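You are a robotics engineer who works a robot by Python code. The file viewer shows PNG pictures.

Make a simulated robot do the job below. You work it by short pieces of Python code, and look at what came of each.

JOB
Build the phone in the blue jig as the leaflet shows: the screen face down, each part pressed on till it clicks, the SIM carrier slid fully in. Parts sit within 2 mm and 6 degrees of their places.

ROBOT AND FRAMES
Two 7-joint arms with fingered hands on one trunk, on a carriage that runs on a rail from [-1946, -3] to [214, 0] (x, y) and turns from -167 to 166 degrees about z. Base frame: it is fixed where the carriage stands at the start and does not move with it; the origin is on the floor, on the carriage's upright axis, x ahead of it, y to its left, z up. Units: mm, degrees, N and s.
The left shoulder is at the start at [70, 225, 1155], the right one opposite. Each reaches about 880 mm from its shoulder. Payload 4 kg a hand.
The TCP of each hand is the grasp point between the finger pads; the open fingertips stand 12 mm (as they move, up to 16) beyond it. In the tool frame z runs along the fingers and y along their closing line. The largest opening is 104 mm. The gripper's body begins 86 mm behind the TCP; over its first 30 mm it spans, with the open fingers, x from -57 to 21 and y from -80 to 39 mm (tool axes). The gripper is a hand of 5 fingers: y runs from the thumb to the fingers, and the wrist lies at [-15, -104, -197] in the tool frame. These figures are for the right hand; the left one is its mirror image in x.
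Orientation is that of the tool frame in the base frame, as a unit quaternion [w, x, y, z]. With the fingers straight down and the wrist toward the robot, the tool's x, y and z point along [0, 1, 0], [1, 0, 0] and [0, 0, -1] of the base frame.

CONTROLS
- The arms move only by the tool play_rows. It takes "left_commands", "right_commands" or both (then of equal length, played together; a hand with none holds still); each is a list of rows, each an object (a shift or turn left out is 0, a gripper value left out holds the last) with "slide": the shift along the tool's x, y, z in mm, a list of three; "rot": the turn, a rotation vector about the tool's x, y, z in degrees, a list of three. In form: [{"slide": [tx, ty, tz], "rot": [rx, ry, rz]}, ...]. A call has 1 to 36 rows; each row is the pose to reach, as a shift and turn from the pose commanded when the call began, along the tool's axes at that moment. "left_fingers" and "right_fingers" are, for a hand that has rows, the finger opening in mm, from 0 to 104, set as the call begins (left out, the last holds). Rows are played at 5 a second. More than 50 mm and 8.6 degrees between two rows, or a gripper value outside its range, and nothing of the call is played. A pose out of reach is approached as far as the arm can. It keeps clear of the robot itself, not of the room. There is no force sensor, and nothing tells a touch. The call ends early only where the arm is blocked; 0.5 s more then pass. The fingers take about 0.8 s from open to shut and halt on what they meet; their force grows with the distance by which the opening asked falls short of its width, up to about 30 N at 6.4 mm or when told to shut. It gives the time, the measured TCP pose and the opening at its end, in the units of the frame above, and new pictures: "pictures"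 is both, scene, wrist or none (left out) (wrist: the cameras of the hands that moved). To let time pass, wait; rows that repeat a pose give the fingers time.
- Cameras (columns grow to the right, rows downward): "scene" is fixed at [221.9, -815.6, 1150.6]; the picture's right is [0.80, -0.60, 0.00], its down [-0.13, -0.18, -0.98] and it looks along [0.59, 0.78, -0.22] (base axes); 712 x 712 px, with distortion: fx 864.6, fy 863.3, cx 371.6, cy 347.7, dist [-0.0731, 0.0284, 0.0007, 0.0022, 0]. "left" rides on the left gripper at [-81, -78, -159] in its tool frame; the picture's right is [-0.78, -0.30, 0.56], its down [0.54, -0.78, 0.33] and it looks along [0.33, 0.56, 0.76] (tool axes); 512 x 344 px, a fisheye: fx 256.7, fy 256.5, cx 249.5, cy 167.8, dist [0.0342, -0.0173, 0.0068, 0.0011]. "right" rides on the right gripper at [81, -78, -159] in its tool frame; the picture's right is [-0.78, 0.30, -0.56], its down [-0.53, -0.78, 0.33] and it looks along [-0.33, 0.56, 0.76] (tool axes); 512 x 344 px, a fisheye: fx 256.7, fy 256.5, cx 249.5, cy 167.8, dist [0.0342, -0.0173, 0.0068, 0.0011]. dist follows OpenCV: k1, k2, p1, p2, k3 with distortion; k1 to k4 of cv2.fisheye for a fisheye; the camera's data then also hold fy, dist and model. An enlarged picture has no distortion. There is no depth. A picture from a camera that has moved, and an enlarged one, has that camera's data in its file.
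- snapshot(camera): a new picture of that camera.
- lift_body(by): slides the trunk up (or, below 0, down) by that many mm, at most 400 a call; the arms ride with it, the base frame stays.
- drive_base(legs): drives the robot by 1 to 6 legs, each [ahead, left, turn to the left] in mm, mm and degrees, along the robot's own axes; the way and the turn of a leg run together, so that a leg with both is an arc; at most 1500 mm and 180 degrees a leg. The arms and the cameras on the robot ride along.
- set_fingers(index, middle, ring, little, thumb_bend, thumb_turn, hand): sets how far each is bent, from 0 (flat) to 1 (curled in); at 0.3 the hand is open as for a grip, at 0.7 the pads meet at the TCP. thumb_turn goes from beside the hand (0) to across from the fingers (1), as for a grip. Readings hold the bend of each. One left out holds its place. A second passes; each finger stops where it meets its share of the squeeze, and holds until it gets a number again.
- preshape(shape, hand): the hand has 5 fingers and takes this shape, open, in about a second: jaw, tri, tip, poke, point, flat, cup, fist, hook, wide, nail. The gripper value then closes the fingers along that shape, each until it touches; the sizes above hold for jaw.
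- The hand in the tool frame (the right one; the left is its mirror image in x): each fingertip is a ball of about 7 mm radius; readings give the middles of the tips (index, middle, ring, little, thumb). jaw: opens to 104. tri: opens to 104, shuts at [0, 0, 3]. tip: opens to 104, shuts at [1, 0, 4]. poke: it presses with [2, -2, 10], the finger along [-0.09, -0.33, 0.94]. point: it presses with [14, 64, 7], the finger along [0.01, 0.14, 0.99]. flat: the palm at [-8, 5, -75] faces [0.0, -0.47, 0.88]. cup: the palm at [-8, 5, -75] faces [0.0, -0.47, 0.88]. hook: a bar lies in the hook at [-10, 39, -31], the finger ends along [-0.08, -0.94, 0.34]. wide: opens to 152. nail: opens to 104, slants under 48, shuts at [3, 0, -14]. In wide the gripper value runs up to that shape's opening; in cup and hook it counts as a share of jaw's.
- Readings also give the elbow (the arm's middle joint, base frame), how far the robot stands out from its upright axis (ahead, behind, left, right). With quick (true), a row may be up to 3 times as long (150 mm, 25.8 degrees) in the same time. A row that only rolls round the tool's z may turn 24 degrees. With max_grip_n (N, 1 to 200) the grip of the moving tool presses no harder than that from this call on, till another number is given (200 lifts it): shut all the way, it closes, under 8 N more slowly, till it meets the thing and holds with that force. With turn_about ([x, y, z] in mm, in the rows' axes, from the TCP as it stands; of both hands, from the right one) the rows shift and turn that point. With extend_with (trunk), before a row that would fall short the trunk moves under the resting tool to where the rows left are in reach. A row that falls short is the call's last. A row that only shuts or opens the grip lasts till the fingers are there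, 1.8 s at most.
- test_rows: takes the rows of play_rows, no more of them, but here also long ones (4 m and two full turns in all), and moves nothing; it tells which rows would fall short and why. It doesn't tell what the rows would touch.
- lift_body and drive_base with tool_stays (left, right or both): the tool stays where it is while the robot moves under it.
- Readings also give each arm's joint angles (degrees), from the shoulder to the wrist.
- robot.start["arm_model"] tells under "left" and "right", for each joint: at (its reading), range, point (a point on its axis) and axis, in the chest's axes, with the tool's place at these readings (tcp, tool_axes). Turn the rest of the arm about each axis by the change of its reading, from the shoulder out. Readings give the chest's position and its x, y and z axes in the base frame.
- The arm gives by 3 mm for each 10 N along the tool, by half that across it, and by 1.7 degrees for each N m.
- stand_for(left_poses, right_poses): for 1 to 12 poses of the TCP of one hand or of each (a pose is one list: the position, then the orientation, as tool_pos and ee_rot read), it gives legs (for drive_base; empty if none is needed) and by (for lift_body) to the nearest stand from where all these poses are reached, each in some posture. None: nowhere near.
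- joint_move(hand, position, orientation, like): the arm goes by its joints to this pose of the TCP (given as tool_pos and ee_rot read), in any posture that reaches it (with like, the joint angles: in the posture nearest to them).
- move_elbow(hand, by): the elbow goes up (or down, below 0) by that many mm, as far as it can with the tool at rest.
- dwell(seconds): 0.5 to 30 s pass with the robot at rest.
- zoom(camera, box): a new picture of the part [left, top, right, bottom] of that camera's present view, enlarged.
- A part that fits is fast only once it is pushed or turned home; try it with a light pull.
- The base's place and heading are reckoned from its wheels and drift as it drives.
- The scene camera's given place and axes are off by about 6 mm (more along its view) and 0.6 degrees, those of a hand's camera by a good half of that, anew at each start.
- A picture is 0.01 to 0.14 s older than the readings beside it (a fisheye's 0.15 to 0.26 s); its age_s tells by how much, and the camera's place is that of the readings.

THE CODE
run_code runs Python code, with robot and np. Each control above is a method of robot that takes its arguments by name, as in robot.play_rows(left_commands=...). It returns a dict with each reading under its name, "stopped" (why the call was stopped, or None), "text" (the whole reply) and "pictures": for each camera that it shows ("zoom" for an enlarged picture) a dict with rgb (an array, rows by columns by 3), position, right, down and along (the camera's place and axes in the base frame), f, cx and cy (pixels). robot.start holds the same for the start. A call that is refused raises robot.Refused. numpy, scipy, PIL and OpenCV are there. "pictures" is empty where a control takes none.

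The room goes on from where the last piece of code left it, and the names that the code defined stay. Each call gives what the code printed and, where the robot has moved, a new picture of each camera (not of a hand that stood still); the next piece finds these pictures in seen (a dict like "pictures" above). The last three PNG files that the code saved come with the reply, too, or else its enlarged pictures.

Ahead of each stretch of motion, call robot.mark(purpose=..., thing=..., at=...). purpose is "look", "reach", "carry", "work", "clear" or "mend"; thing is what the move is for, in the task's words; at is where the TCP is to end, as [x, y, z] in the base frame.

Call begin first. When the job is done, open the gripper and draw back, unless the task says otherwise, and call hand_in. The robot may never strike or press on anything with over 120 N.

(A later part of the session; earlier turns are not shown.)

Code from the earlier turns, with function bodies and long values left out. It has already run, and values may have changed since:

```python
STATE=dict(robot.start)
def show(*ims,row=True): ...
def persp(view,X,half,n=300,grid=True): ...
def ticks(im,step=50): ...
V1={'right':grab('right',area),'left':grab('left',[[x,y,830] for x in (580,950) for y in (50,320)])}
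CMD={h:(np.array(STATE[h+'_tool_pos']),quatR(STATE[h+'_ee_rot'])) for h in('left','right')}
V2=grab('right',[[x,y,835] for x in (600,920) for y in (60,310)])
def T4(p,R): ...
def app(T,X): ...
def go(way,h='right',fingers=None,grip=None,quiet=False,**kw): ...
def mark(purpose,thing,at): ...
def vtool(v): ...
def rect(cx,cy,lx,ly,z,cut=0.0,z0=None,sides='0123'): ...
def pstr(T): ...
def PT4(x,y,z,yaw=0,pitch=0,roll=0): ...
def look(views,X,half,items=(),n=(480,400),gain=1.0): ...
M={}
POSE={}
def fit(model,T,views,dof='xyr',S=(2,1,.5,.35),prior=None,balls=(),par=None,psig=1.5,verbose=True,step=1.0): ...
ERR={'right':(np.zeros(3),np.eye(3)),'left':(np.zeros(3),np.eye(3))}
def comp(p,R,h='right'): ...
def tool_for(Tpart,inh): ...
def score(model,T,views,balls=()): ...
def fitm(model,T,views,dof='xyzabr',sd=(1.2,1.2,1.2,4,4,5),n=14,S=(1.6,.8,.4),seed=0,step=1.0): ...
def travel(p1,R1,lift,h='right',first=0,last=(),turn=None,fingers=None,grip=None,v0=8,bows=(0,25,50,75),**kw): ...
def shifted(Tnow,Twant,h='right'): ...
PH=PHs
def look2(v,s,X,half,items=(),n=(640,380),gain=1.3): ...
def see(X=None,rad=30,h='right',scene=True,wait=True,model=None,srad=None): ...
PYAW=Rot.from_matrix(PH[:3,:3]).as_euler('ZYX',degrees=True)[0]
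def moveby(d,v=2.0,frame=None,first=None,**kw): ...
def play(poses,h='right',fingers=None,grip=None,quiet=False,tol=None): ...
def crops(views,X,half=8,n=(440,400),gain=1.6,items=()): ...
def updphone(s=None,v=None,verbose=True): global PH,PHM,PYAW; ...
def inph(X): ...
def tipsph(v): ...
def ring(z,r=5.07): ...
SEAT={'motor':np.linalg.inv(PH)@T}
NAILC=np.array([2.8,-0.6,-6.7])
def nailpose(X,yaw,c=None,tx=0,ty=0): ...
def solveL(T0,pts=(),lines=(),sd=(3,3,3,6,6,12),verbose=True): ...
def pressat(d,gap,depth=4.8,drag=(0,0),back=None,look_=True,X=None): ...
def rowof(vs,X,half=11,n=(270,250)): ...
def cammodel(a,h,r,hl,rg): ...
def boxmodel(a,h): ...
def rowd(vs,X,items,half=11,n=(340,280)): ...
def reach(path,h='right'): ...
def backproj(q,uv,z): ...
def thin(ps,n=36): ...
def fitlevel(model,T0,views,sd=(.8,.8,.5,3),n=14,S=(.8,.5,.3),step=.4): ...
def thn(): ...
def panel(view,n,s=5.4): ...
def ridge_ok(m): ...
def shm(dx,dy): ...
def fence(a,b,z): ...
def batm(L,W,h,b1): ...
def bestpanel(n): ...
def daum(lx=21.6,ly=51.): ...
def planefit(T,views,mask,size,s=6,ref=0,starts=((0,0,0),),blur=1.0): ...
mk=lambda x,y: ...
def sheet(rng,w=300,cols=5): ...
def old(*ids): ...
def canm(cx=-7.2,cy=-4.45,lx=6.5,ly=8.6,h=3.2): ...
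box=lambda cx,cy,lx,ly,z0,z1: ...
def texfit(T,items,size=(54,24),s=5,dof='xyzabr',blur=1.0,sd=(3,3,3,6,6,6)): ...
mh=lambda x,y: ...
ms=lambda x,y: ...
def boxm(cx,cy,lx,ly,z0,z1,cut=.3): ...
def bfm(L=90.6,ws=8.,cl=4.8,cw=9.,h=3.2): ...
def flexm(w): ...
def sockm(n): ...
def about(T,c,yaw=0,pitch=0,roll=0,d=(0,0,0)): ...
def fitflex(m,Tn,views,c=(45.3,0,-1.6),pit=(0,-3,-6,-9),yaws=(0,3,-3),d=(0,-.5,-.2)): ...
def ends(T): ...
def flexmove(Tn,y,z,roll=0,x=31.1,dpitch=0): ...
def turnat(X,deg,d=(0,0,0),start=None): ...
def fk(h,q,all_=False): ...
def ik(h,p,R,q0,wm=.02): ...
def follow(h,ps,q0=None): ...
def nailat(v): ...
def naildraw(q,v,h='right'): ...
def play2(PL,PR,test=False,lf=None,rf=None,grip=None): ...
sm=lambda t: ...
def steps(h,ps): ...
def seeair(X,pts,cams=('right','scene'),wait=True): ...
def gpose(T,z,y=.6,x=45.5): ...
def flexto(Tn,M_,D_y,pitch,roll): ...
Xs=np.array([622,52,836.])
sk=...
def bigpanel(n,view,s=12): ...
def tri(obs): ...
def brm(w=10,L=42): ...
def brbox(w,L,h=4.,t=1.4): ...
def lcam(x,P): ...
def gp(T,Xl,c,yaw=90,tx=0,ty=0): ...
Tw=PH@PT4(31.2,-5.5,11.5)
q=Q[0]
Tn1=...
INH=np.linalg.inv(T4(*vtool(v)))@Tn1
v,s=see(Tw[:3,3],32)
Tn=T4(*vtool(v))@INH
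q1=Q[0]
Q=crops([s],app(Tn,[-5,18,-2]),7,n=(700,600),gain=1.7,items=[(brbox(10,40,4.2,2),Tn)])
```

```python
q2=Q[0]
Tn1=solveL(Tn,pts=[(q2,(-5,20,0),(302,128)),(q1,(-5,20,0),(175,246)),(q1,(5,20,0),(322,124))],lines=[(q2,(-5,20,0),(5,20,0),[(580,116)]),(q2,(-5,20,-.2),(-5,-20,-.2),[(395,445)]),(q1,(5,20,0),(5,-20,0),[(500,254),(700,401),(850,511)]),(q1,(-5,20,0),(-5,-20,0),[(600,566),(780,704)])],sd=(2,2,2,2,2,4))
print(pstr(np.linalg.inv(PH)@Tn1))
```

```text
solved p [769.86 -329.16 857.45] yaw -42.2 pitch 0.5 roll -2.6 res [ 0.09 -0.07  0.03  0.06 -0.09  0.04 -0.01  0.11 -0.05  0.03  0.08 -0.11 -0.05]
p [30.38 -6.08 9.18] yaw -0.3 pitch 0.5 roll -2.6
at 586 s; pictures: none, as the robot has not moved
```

```python
moveby([.9,.3,-1.3],1.2,first=-.3)
play([CMD['right']]*3,fingers=39,quiet=True)
TH=np.array([2.2,STATE['right_fingertips'][4][1]+1.5,-7.2]);print(STATE['right_fingertips'])
Xp=app(PH,[31.2,-5.5,12.5]);pp,Rp_=nailpose(Xp,PYAW+90,TH,tx=0,ty=0)
mark('work','bracket',pp-[0,0,6])
p,R=CMD['right'];ERR['right']=(np.array([-.6,-.2,-.9]),np.eye(3))
go([(p+[0,0,3],R,2),(p+[0,0,6.5]+PH[:3,1]*2,R,4),comp(pp,Rp_)+(8,)],quiet=True)
v,s=see(Tw[:3,3],30);updphone(s)
Tn1=fitm(M['brk'],PH@PT4(31.2,-5.5,6.9),[v,s],'xyzr',sd=(.7,1,.4,0,0,3),n=12,S=(1.,.6,.35),step=.5)
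pv,Rv=vtool(v);print(pstr(np.linalg.inv(PH)@Tn1),'thumb nail',inph(pv+Rv@TH))
Q=crops([v,s],Tn1[:3,3],26,n=(720,560),gain=1.5,items=[(brbox(10,40,4.2,2),Tn1)])
```

```text
[[1.9, 26.9, -14.0], [-7.8, -3.7, -46.8], [-24.4, -7.9, -55.7], [-37.2, -8.5, -61.7], [0.5, -27.5, -14.5]]
edges 775 in 464 marks 26 e [ 0.04 -0.05 -0.04  0.2  -0.86 -0.06]
tool [ 790.   -311.35  854.56] err [-0.48 -0.13  0.1 ] rot [ 0.15  0.12 -0.08] w 39.6 [[1.9, 26.9, -14.0], [0.5, -27.5, -14.5]]
phone moved p [0.36 0.00 0.00] yaw -0.0 pitch 0.0 roll 0.0 | from first p [0.31 0.19 0.00] yaw -0.0 pitch 0.0 roll 0.0
scores [85, 85, 85, 85, 85]
fit p [771.08 -329.64 855.36] yaw -42.0 pitch 0.0 roll 0.0 pts [113, 138] in [94, 78] med 0.07 
p [31.25 -5.60 7.09] yaw -0.0 pitch 0.0 roll 0.0 thumb nail [30.88 -5.35 13.49]
at 590 s; pictures: scene, right, v0313.png
```

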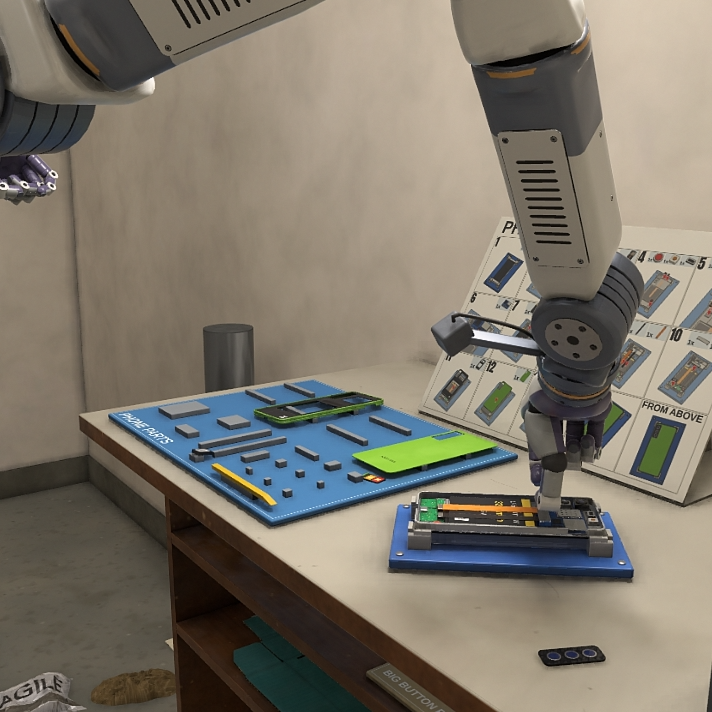

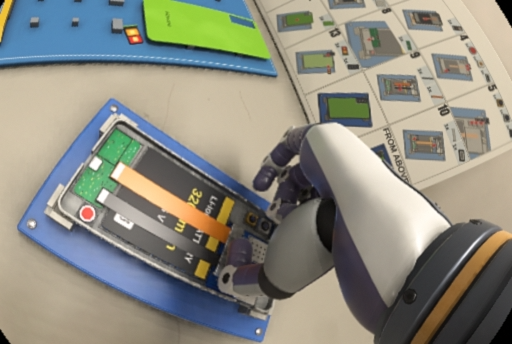

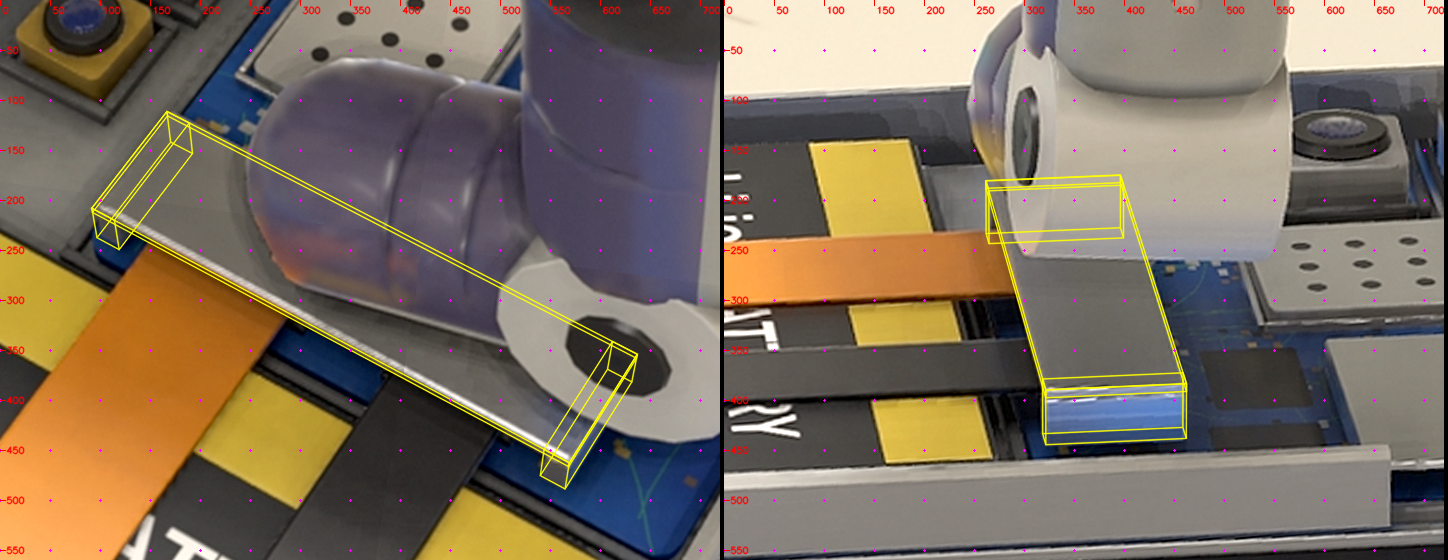

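```python
s0=s
vp,sp=pressat([.2,-.6],6.4,depth=5.8,back=8,X=Tw[:3,3])
v,s=see(Tw[:3,3],30);updphone(s)
Tn1=fitm(M['brk'],PH@PT4(31.2,-5.5,6.),[v,s],'xyzr',sd=(.5,.7,.5,0,0,2),n=12,S=(1.,.6,.35),step=.5)
print(pstr(np.linalg.inv(PH)@Tn1))
show(rowof([s0,sp,s],app(PH,[31,-18,4]),14,(440,360)))
Q=crops([v,s],Tn1[:3,3],26,n=(720,560),gain=1.5,items=[(brbox(10,40,4.2,2),Tn1)])
```

```text
edges 769 in 465 marks 25 e [ 0.05  0.07  0.02 -0.54 -1.01 -1.27]
tool [ 789.94 -312.07  845.89] err [-0.28 -0.27  3.63] rot [-0.38 -0.18 -0.1 ] w 39.6 [[1.9, 26.9, -14.0], [0.4, -26.8, -16.0]]
edges 857 in 579 marks 25 e [-0.03  0.   -0.02  0.71  0.19 -0.82]
tool [ 789.65 -312.66  855.71] err [-0.57 -0.87 -0.36] rot [-0.13 -0.2  -0.05] w 40.0 [[1.9, 26.9, -14.0], [2.6, -27.8, -15.9]]
phone moved p [-0.37 -0.33 0.00] yaw -0.0 pitch 0.0 roll 0.0 | from first p [-0.05 -0.15 0.00] yaw -0.0 pitch 0.0 roll 0.0
scores [92, 92, 92, 92, 92]
fit p [769.62 -329.40 856.32] yaw -42.3 pitch 0.0 roll 0.0 pts [121, 114] in [111, 70] med 0.05 
p [30.37 -6.06 8.05] yaw -0.3 pitch 0.0 roll 0.0
at 594 s; pictures: scene, v0314.png, v0315.png
```

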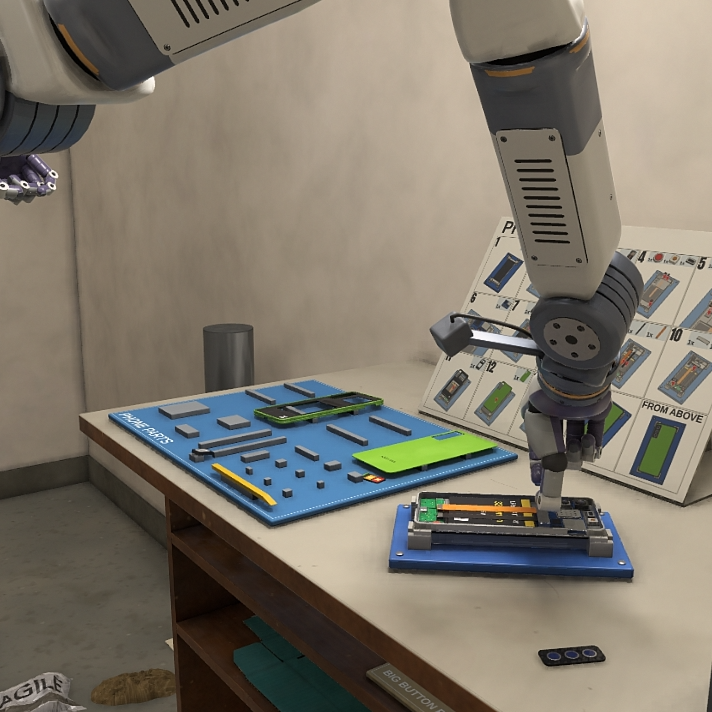

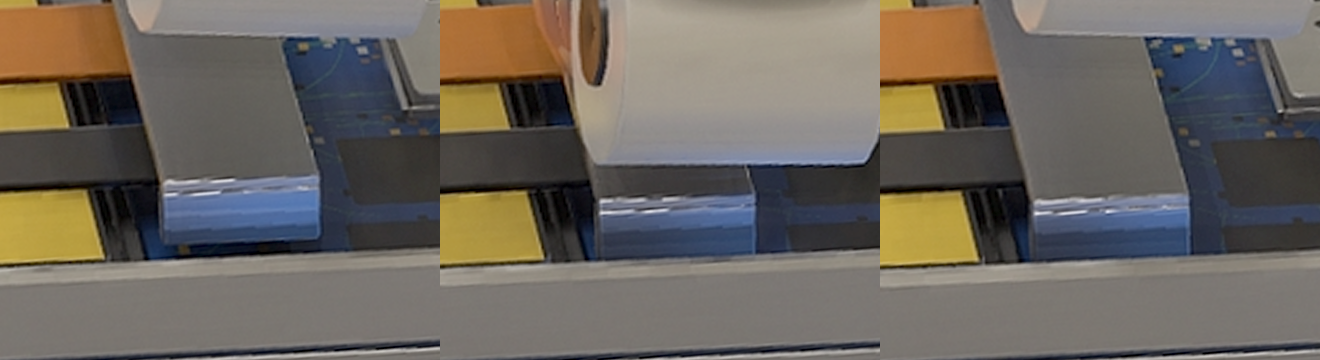

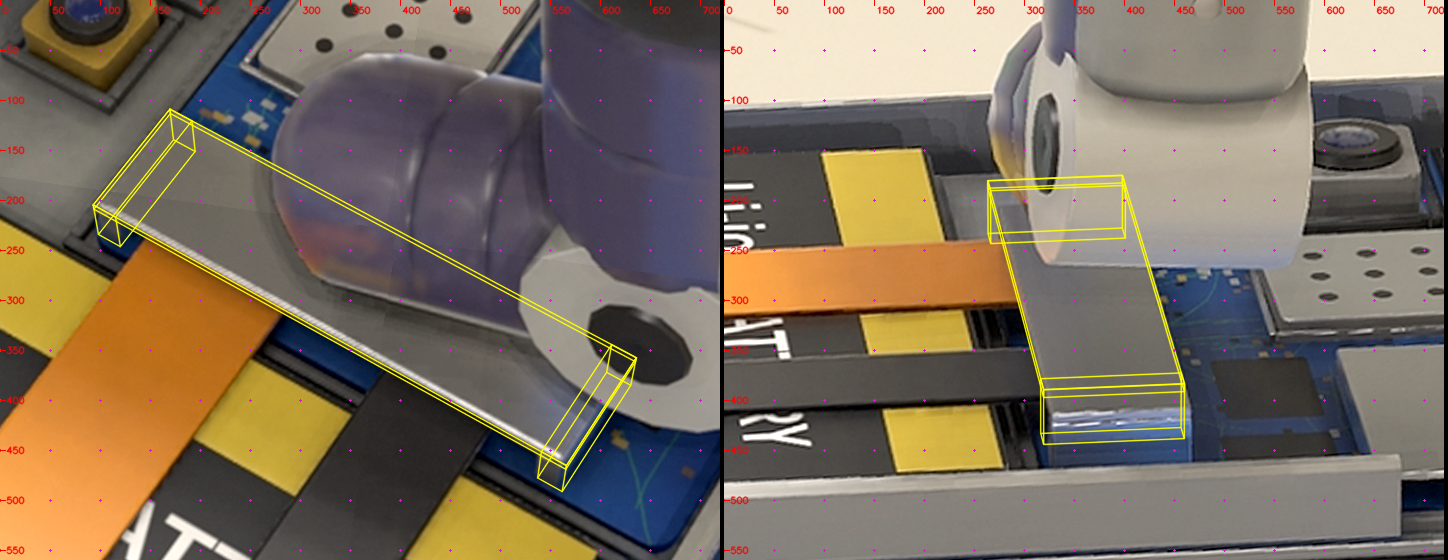

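```python
for T0 in (PH@PT4(31.1,-5.3,5.8),PH@PT4(31.,-5.5,7.,0,0,3.5)):
    T=fit(M['brk'],T0,[v,s],'xyzar',S=(.5,.35,.3),step=.4,prior=[1,1,1,3,3,3]);print(pstr(np.linalg.inv(PH)@T),score(M['brk'],T,[v,s]))
show(rowof([s0,s],app(PH,[27,8,5]),9,(560,460)))
Q=[persp(w_,Xs,16,(480,420)) for w_ in(sk,V1['right'],V2)];show(*[ticks((255*(q['rgb']/255.)**.7).astype(np.uint8)) for q in Q])
```

```text
fit p [769.66 -329.71 855.73] yaw -40.9 pitch -0.0 roll 3.4 pts [154, 163] in [144, 109] med 0.06 
p [30.61 -6.27 7.46] yaw 1.1 pitch -0.0 roll 3.4 100.36250402226568
fit p [769.71 -329.59 855.87] yaw -40.7 pitch -0.1 roll 4.0 pts [153, 164] in [142, 111] med 0.05 
p [30.56 -6.14 7.60] yaw 1.3 pitch -0.1 roll 4.0 98.36690169677983
at 594 s; pictures: v0316.png, v0317.png
```

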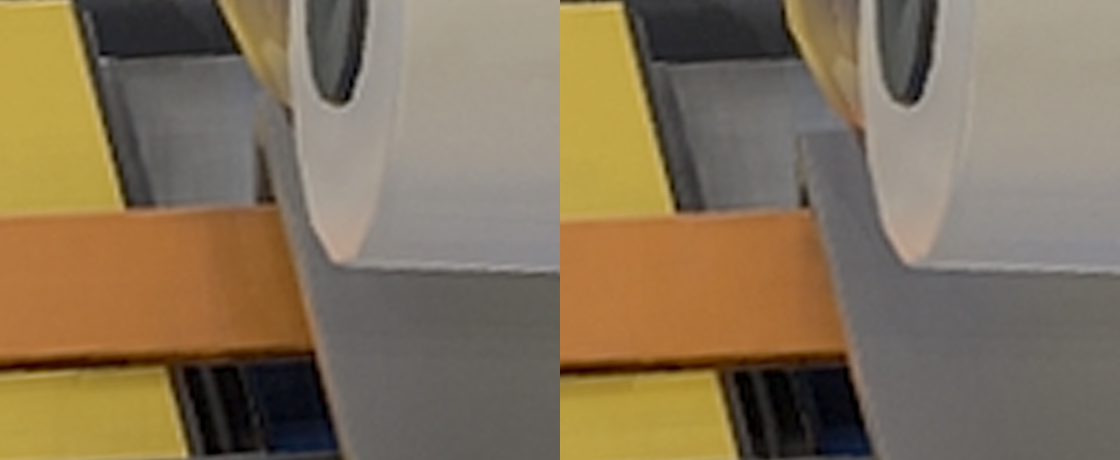

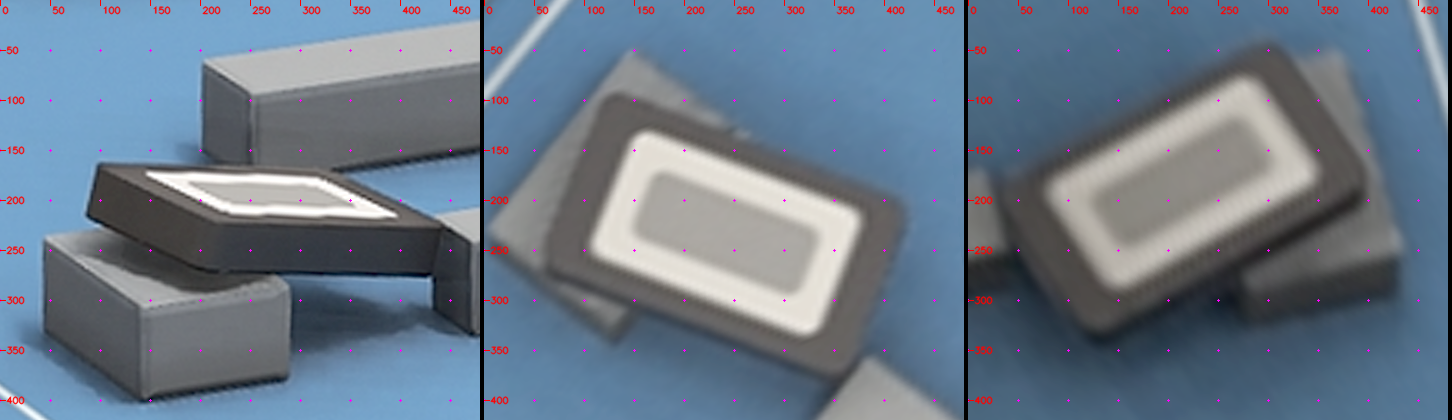

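```python
SEAT['brk']=PT4(31,-5.5,5.8)
C=np.array([tri(zip(Q,uv)) for uv in([(147,173),(637-484,127),(1322-968,168)],[(254,217),(588-484,254),(1250-968,72)],[(399,217),(817-484,340),(1043-968,189)],[(316,175),(865-484,212),(1113-968,296)])])
print(C,[np.linalg.norm(C[i]-C[(i+1)%4]).round(1) for i in range(4)])
ey=(C[2]+C[3]-C[0]-C[1]);ey/=np.linalg.norm(ey);ex=(C[1]+C[2]-C[0]-C[3]);ex-=ey*(ex@ey);ex/=np.linalg.norm(ex)
Ts=T4(C.mean(0),np.c_[ex,ey,np.cross(ex,ey)]);print(pstr(Ts))
def spm(a=9.4,b=16.4,c=13,d=22): return rect(0,0,a,b,0,cut=1.2)+rect(0,0,c,d,0,cut=1.5)
Ts,ps_=fit(spm,Ts,[sk,V1['right'],V2],'xyzabr',par=[9.4,16.4,13,22],S=(.7,.4,.3),step=.4)
show(rowd([sk,V1['right'],V2],Ts[:3,3],[(spm(*ps_)+box(0,0,ps_[2],ps_[3],-3.3,0),Ts)],half=16,n=(480,420)))
```

```text
[[614.7   52.25 839.44]
 [617.71  43.46 838.63]
 [632.2   48.29 835.57]
 [629.72  57.13 836.12]] [np.float64(9.3), np.float64(15.6), np.float64(9.2), np.float64(16.1)]
p [623.58 50.28 837.44] yaw -72.7 pitch 4.2 roll -11.6
fit p [623.40 50.61 837.30] yaw -71.3 pitch 5.0 roll -14.1 pts [248, 246, 0] in [199, 217, 0] med 0.03 [ 9.21 16.49 12.78 22.58]
at 594 s; pictures: v0318.png
```

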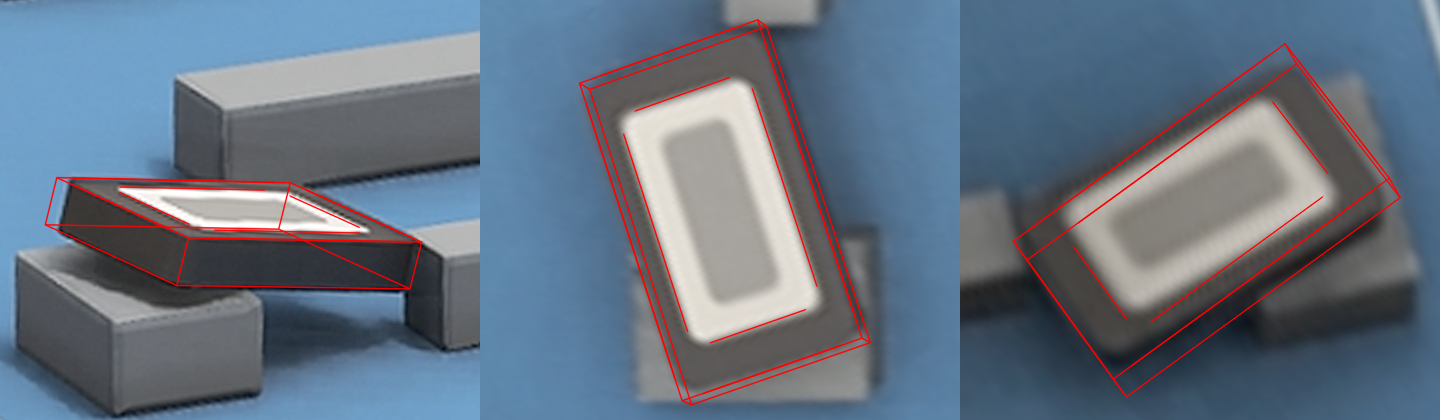

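```python
M['spk']=spm(9.2,16.4,12.6,22.3);POSE['spk']=Ts
pg,Rg=gp(Ts,[0,0,-1.9],NAILC,yaw=180,tx=-2.5);print(Rg.round(2))
mark('reach','loudspeaker',pg)
ERR['right']=(np.array([-.3,.3,-.8]),np.eye(3));nz=Ts[:3,2]
travel(*comp(pg+nz*22,Rg),900,first=6,last=[comp(pg+nz*8,Rg)+(6,)],fingers=13.5)
v,s=see(Ts[:3,3],24)
Ts1=fit(M['spk'],Ts,[v,s,V1['right']],'xyzabr',S=(.7,.4,.3),step=.4)
print('nail in part',app(np.linalg.inv(Ts1),nailat(v)))
look2(v,s,Ts[:3,3]+[0,0,3],22,items=[(M['spk']+box(0,0,12.6,22.3,-3.3,0),Ts1)],n=(680,460),gain=1.3)
```

```text
[[-0.91 -0.31 -0.27]
 [-0.33  0.94  0.04]
 [ 0.24  0.13 -0.96]]
t 598.6 right at [626.4  53.1 837.2] err [0.58 1.02 0.24] rot err [0.07 0.05 0.07] w 13.8 tips [3.4, 14.2, -14.0] [1.8, -14.4, -14.8]
edges 81 in 62 marks 7 e [-0.07 -0.02 -0.01 -0.14  0.35 -0.8 ]
tool [626.52  52.91 836.27] err [ 0.7   0.83 -0.69] rot [0.08 0.02 0.06] w 13.8 [[3.4, 14.2, -14.0], [1.8, -14.4, -14.8]]
fit p [623.49 50.62 837.29] yaw -71.8 pitch 5.2 roll -14.1 pts [146, 242, 235] in [79, 211, 169] med 0.06 
nail in part [-0.24  0.97  6.46]
at 599 s; pictures: scene, right, v0319.png
```

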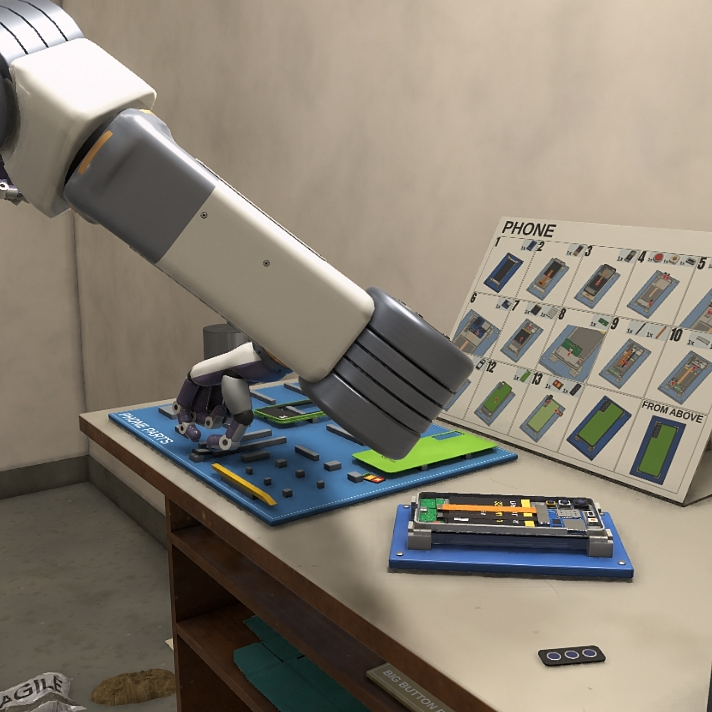

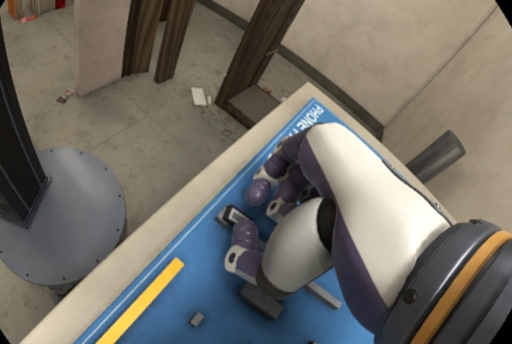

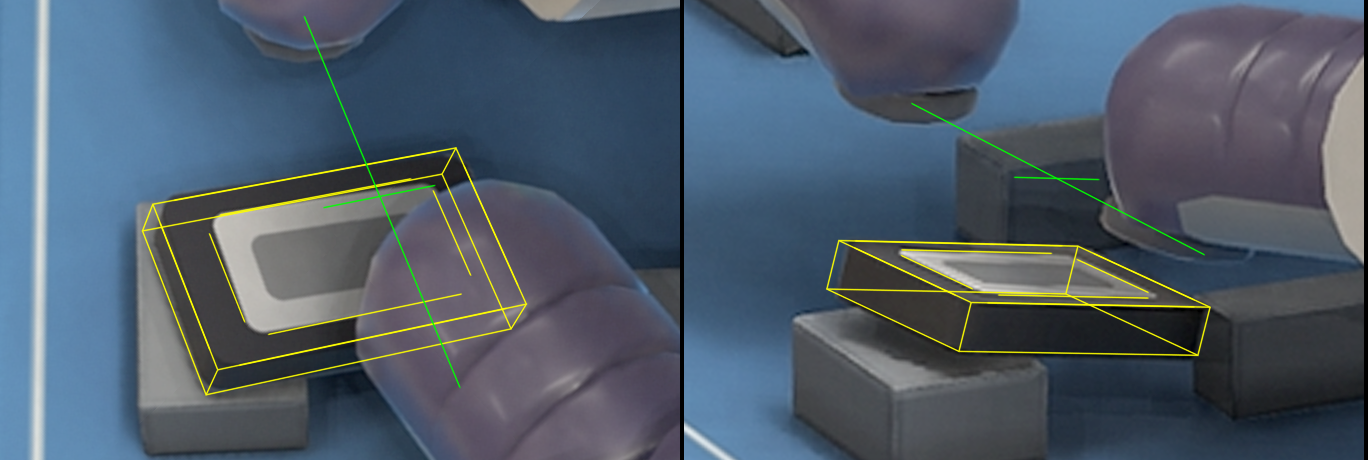

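```python
Ts=Ts1.copy();pg,Rg=gp(Ts,[-.5,-.4,-2.0],NAILC,yaw=180,tx=-2.)
go([comp(pg+nz*3,Rg)+(3,),comp(pg,Rg)+(1.5,)],quiet=True)
v,s=see(Ts[:3,3],22)
Ts1=fit(M['spk'],Ts,[v,s],'xyzr',S=(.5,.3),step=.4,prior=[.5,.5,.5,2,2,2])
print('nail in part',app(np.linalg.inv(Ts),nailat(v)),app(np.linalg.inv(Ts1),nailat(v)))
look2(v,s,Ts[:3,3]+[0,0,1],20,items=[(M['spk']+box(0,0,12.6,22.3,-3.3,0),Ts)],n=(680,460),gain=1.4)
```

```text
edges 66 in 44 marks 6 e [-0.04 -0.02  0.05  0.32  0.95 -0.76]
tool [623.21  52.23 828.09] err [ 0.87  0.34 -1.04] rot [ 0.13 -0.26 -0.02] w 13.8 [[3.4, 14.2, -14.0], [1.8, -14.4, -14.8]]
fit p [623.64 50.68 837.23] yaw -73.4 pitch 4.8 roll -14.2 pts [170, 150] in [117, 137] med 0.06 
nail in part [ 0.05 -0.34 -2.31] [ 0.06 -0.51 -2.29]
at 601 s; pictures: scene, right, v0320.png
```

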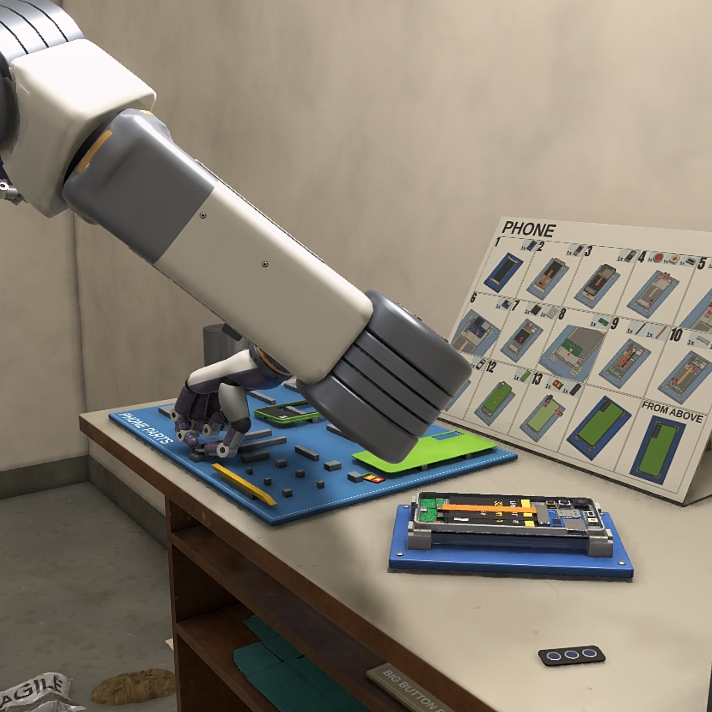

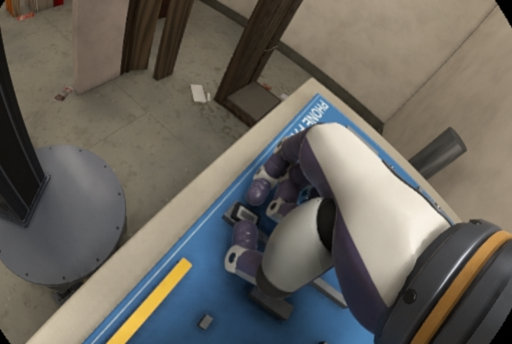

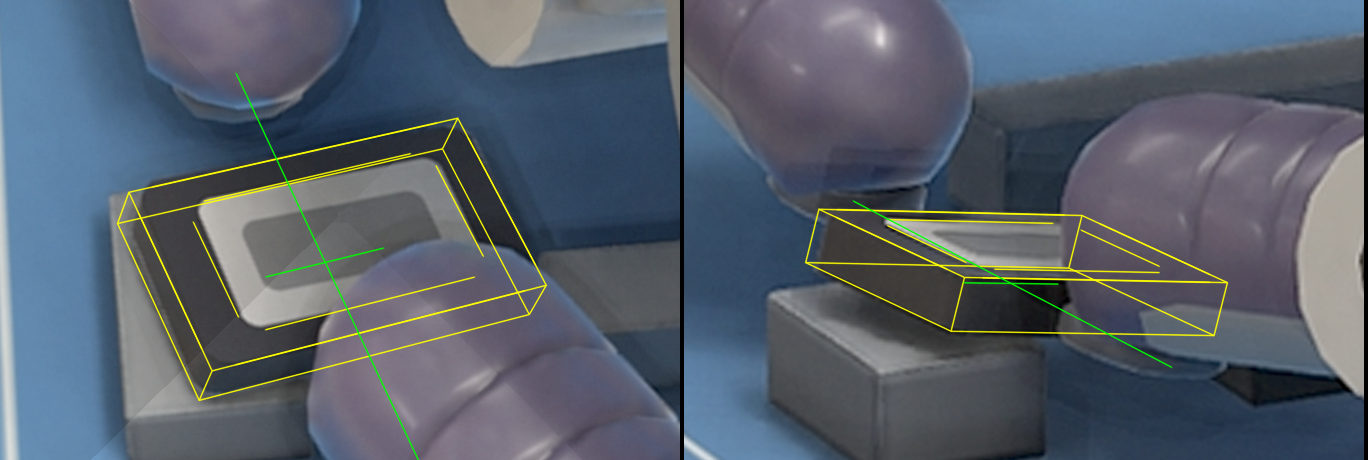

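```python
INH=np.linalg.inv(T4(*vtool(v)))@Ts
play([CMD['right']]*3,fingers=0,grip=4)
mark('carry','loudspeaker',app(PH,[-70,21,0]))
p,R=CMD['right'];go([(p+[-.5,0,3],R,1.5),(p+[-1,0,13],R,5)],quiet=True)
v,s=see(Ts[:3,3]+[0,0,13],22)
Tn=T4(*vtool(v))@INH
Tn1=fitm(M['spk'],Tn,[v,s],'xyzabr',sd=(.8,.8,.5,3,3,3),n=12,S=(1.,.6,.35),step=.4)
print('in hand',pstr(np.linalg.inv(Tn)@Tn1))
look2(v,s,Tn[:3,3],20,items=[(M['spk']+box(0,0,12.6,22.3,-3.3,0),Tn1)],n=(680,460),gain=1.4)
```

```text
t 602.1 right at [622.3  50.9 829.8] err [-0.04 -0.99  0.67] rot err [ 0.21 -0.16 -0.07] w 7.9 tips [2.7, 12.2, -13.2] [3.2, -13.5, -14.6]
edges 87 in 64 marks 7 e [-0.02 -0.03  0.04  0.29  1.04 -0.21]
tool [621.99  51.8  841.19] err [ 0.65 -0.09 -0.94] rot [ 0.16 -0.25  0.  ] w 7.9 [[2.7, 12.2, -13.2], [3.2, -13.5, -14.6]]
scores [61, 60, 59, 55, 53]
fit p [622.10 48.20 850.42] yaw -70.4 pitch 8.8 roll -27.7 pts [110, 117] in [69, 80] med 0.05 
in hand p [1.82 -0.81 0.01] yaw 2.2 pitch 3.1 roll -13.7
at 604 s; pictures: scene, right, v0321.png
```

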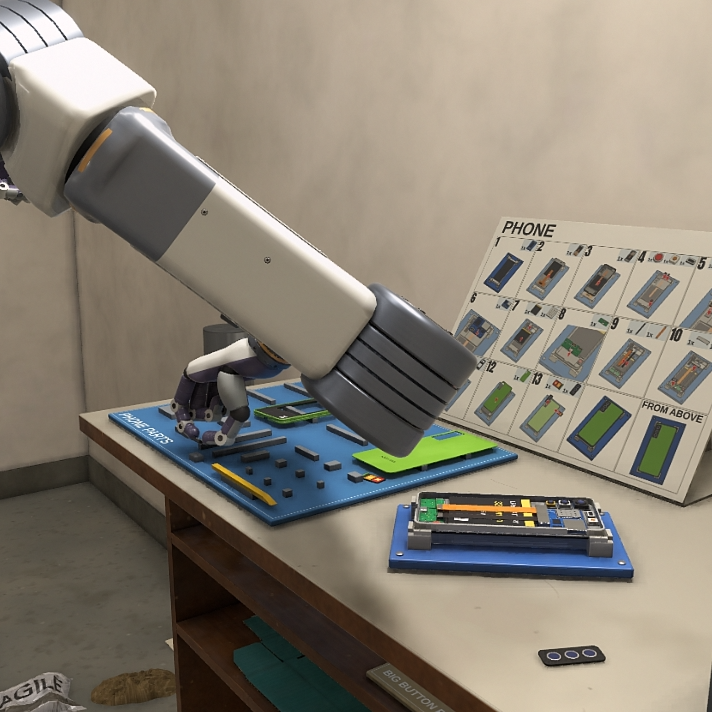

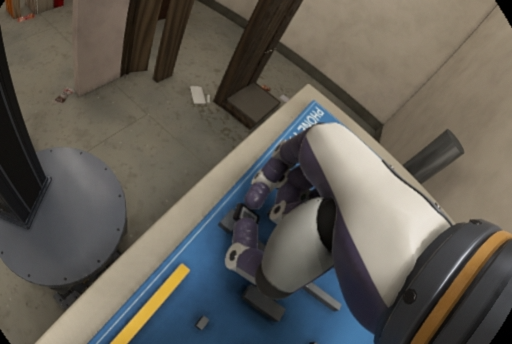

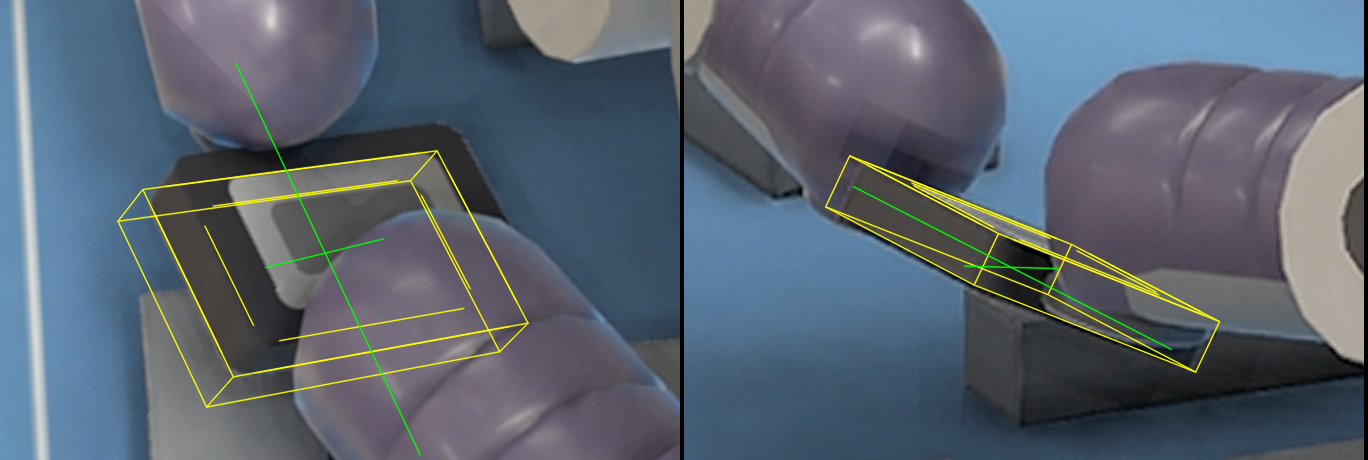

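```python
qh,qs=[persp(w_,Tn[:3,3],20,(680,460)) for w_ in(v,s)]
Tn2=solveL(Tn1,pts=[(qh,(-4.6,-8.2,0),(226,179)),(qh,(4.6,-8.2,0),(283,313)),(qh,(-4.6,8.2,0),(442,154)),(qh,(-6.3,11.15,0),(453,121)),(qh,(-6.3,-11.15,0),(180,156)),(qs,(-6.3,-11.15,0),(167,158)),(qs,(6.3,-11.15,0),(316,234))],sd=(3,3,3,15,10,10))
Tn2=fit(M['spk'],Tn2,[v,s],'xyzabr',S=(.4,.3),step=.4,prior=[.5,.5,.5,2,2,2])
print('in hand',pstr(np.linalg.inv(Tn)@Tn2),'nail in part',app(np.linalg.inv(Tn2),nailat(v)))
look2(v,s,Tn[:3,3],20,items=[(M['spk']+box(0,0,12.6,22.3,-3.3,0),Tn2)],n=(680,460),gain=1.4)
```

```text
solved p [623.80 51.00 849.08] yaw -71.6 pitch 9.4 roll -28.3 res [-0.14 -0.19  0.19 -0.16 -0.37 -0.12  0.43  0.26 -0.5  -0.01  0.34 -0.06  0.1   0.21]
fit p [623.68 50.95 849.23] yaw -69.6 pitch 9.7 roll -28.2 pts [139, 108] in [123, 82] med 0.06 
in hand p [-0.18 1.82 -0.76] yaw 3.2 pitch 3.8 roll -14.3 nail in part [ 0.21 -1.72 -2.03]
at 604 s; pictures: v0322.png
```

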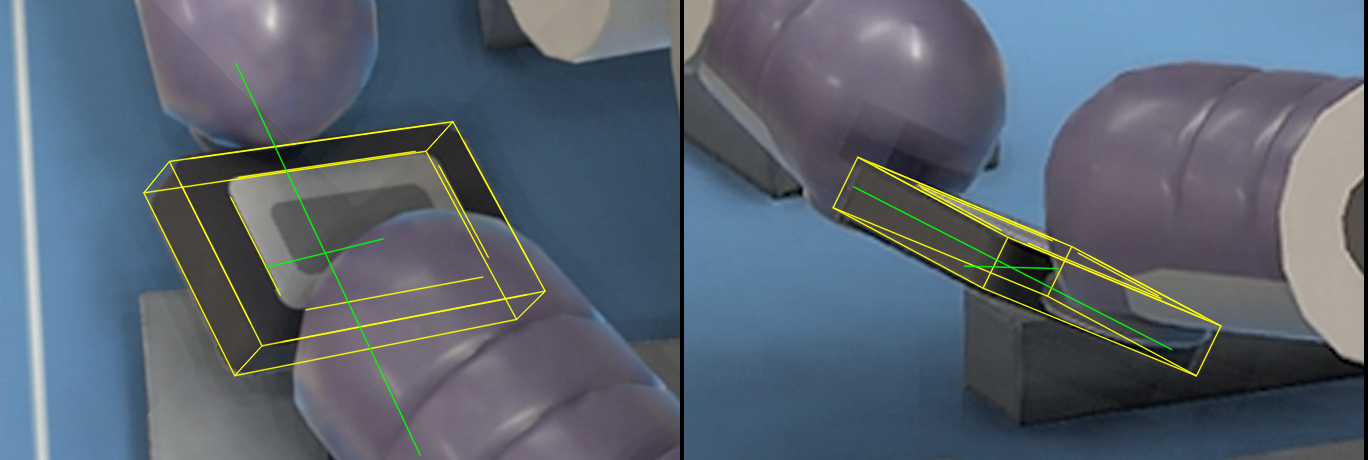

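```python
INH=np.linalg.inv(T4(*vtool(v)))@Tn2
Tw=PH@PT4(-70,18.2,13)
pt,Rt=tool_for(Tw,INH);print(np.degrees(np.arctan2(Rt[1,1],Rt[0,1])),Rt[:,2])
mark('carry','loudspeaker',pt-[0,0,5])
ERR['right']=(np.array([0,-.2,-.9]),np.eye(3))
travel(*comp(pt+[0,0,8],Rt),885,last=[comp(pt,Rt)+(4,)],vmax=28,wmax=6)
v,s=see(Tw[:3,3]-[0,0,5],24);updphone(s)
Tn=T4(*vtool(v))@INH;print(pstr(np.linalg.inv(PH)@Tn))
fence=rect(0,0,14.4,24,0)+rect(0,0,13.4,23,0);FEN=PH@PT4(-70,18.2,2.2)
Q=crops([v,s],Tn[:3,3]-[0,0,5],20,n=(720,600),gain=1.5,items=[(M['spk']+box(0,0,12.6,22.3,-3.3,0),Tn),(fence,FEN)])
```

```text
134.41893241488137 [ 0.19  0.17 -0.97]
t 607.7 right at [ 711.7 -241.1  853.2] err [-1.36  0.89 -1.16] rot err [-0.34  0.01 -0.03] w 7.8 tips [2.8, 9.9, -13.4] [1.6, -13.2, -14.8]
edges 496 in 253 marks 5 e [ 0.05  0.01 -0.03  0.17  0.93 -0.09]
tool [ 712.29 -240.66  853.4 ] err [-0.77  1.33 -0.97] rot [-0.27  0.04 -0.07] w 7.8 [[2.8, 9.9, -13.4], [1.6, -13.2, -14.8]]
phone moved p [-0.18 0.15 0.00] yaw 0.3 pitch 0.0 roll 0.0 | from first p [-0.23 0.01 0.00] yaw 0.3 pitch 0.0 roll 0.0
p [-71.34 19.08 12.94] yaw -0.4 pitch -0.2 roll -0.2
at 608 s; pictures: scene, right, v0323.png
```

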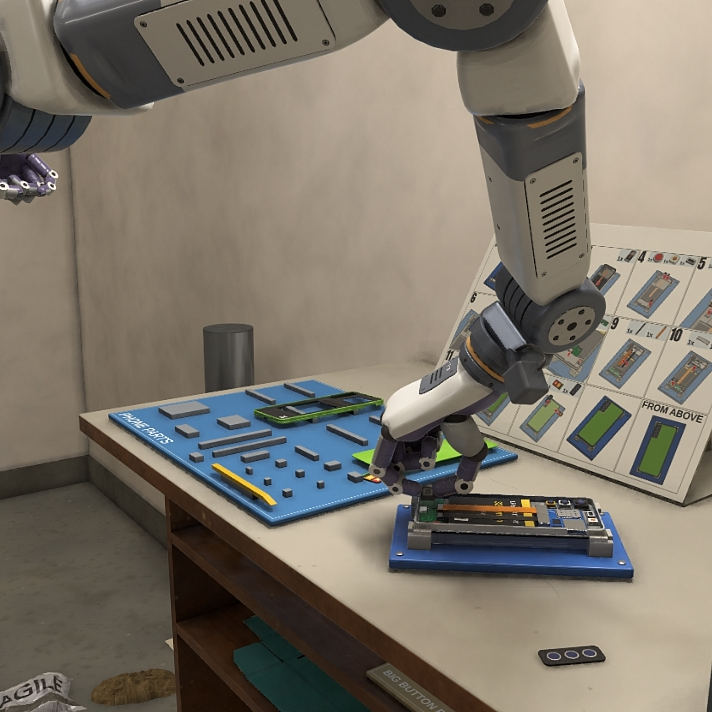

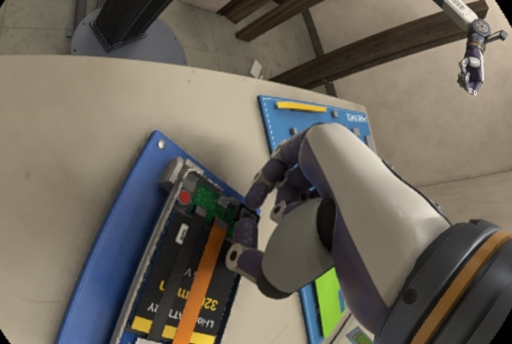

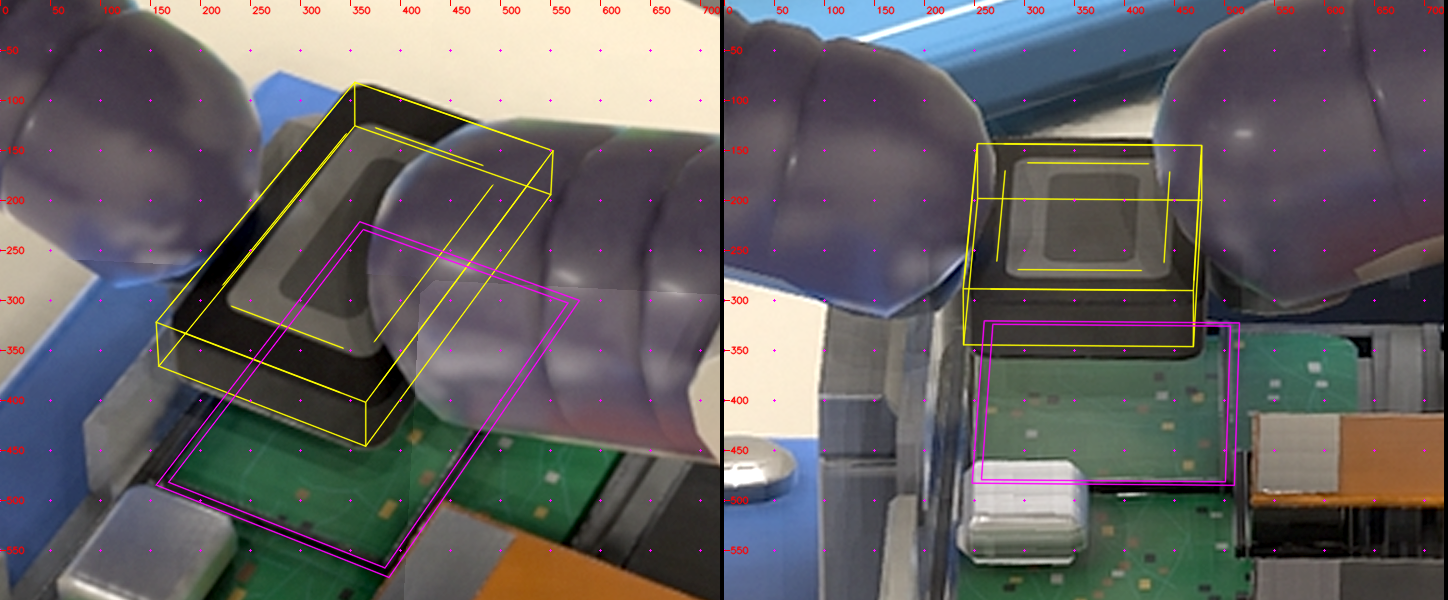

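```python
Tn1=fitm(M['spk'],Tn@PT4(.4,0,0,0,0,2),[v,s],'xyzabr',sd=(.4,.4,.3,2,1.5,1.5),n=10,S=(.7,.5,.35),step=.4)
print(pstr(np.linalg.inv(PH)@Tn1))
INH=np.linalg.inv(T4(*vtool(v)))@Tn1
go([shifted(Tn1,PH@PT4(-70.05,18.1,10.5,0,3,0))+(1.8,),shifted(Tn1,PH@PT4(-70.05,18.1,8.2,0,4,0))+(1.3,)],quiet=True)
v,s=see(Tw[:3,3]-[0,0,6],24)
Tn=T4(*vtool(v))@INH
Tn1=fit(M['spk'],Tn,[v,s],'xyzabr',S=(.6,.4,.3),step=.4,prior=[.6,.6,.6,3,3,3])
for T in(Tn,Tn1): print(pstr(np.linalg.inv(PH)@T))
FEN=PH@PT4(-70.05,18.1,2.2)
Q=crops([v,s],Tn[:3,3]-[0,0,2],20,n=(720,600),gain=1.5,items=[(M['spk']+box(0,0,12.6,22.3,-3.5,0),Tn1),(fence,FEN)])
```

```text
scores [71, 71, 71, 71, 71]
fit p [710.83 -242.78 861.06] yaw -40.5 pitch 0.7 roll 2.4 pts [111, 106] in [100, 98] med 0.04 
p [-70.99 19.21 12.79] yaw 1.2 pitch 0.7 roll 2.4
edges 443 in 201 marks 6 e [ 0.   -0.   -0.05  0.86  0.14 -0.74]
tool [ 712.76 -242.16  849.19] err [ 0.2   1.28 -0.44] rot [-0.27 -0.08 -0.13] w 7.9 [[2.8, 9.9, -13.4], [1.6, -13.2, -14.8]]
fit p [711.70 -244.40 856.94] yaw -41.5 pitch 4.3 roll 0.3 pts [110, 111] in [94, 103] med 0.04 
p [-69.26 18.71 8.66] yaw -0.1 pitch 3.9 roll 0.1
p [-69.27 18.58 8.67] yaw 0.2 pitch 4.3 roll 0.3
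at 610 s; pictures: scene, right, v0324.png
```

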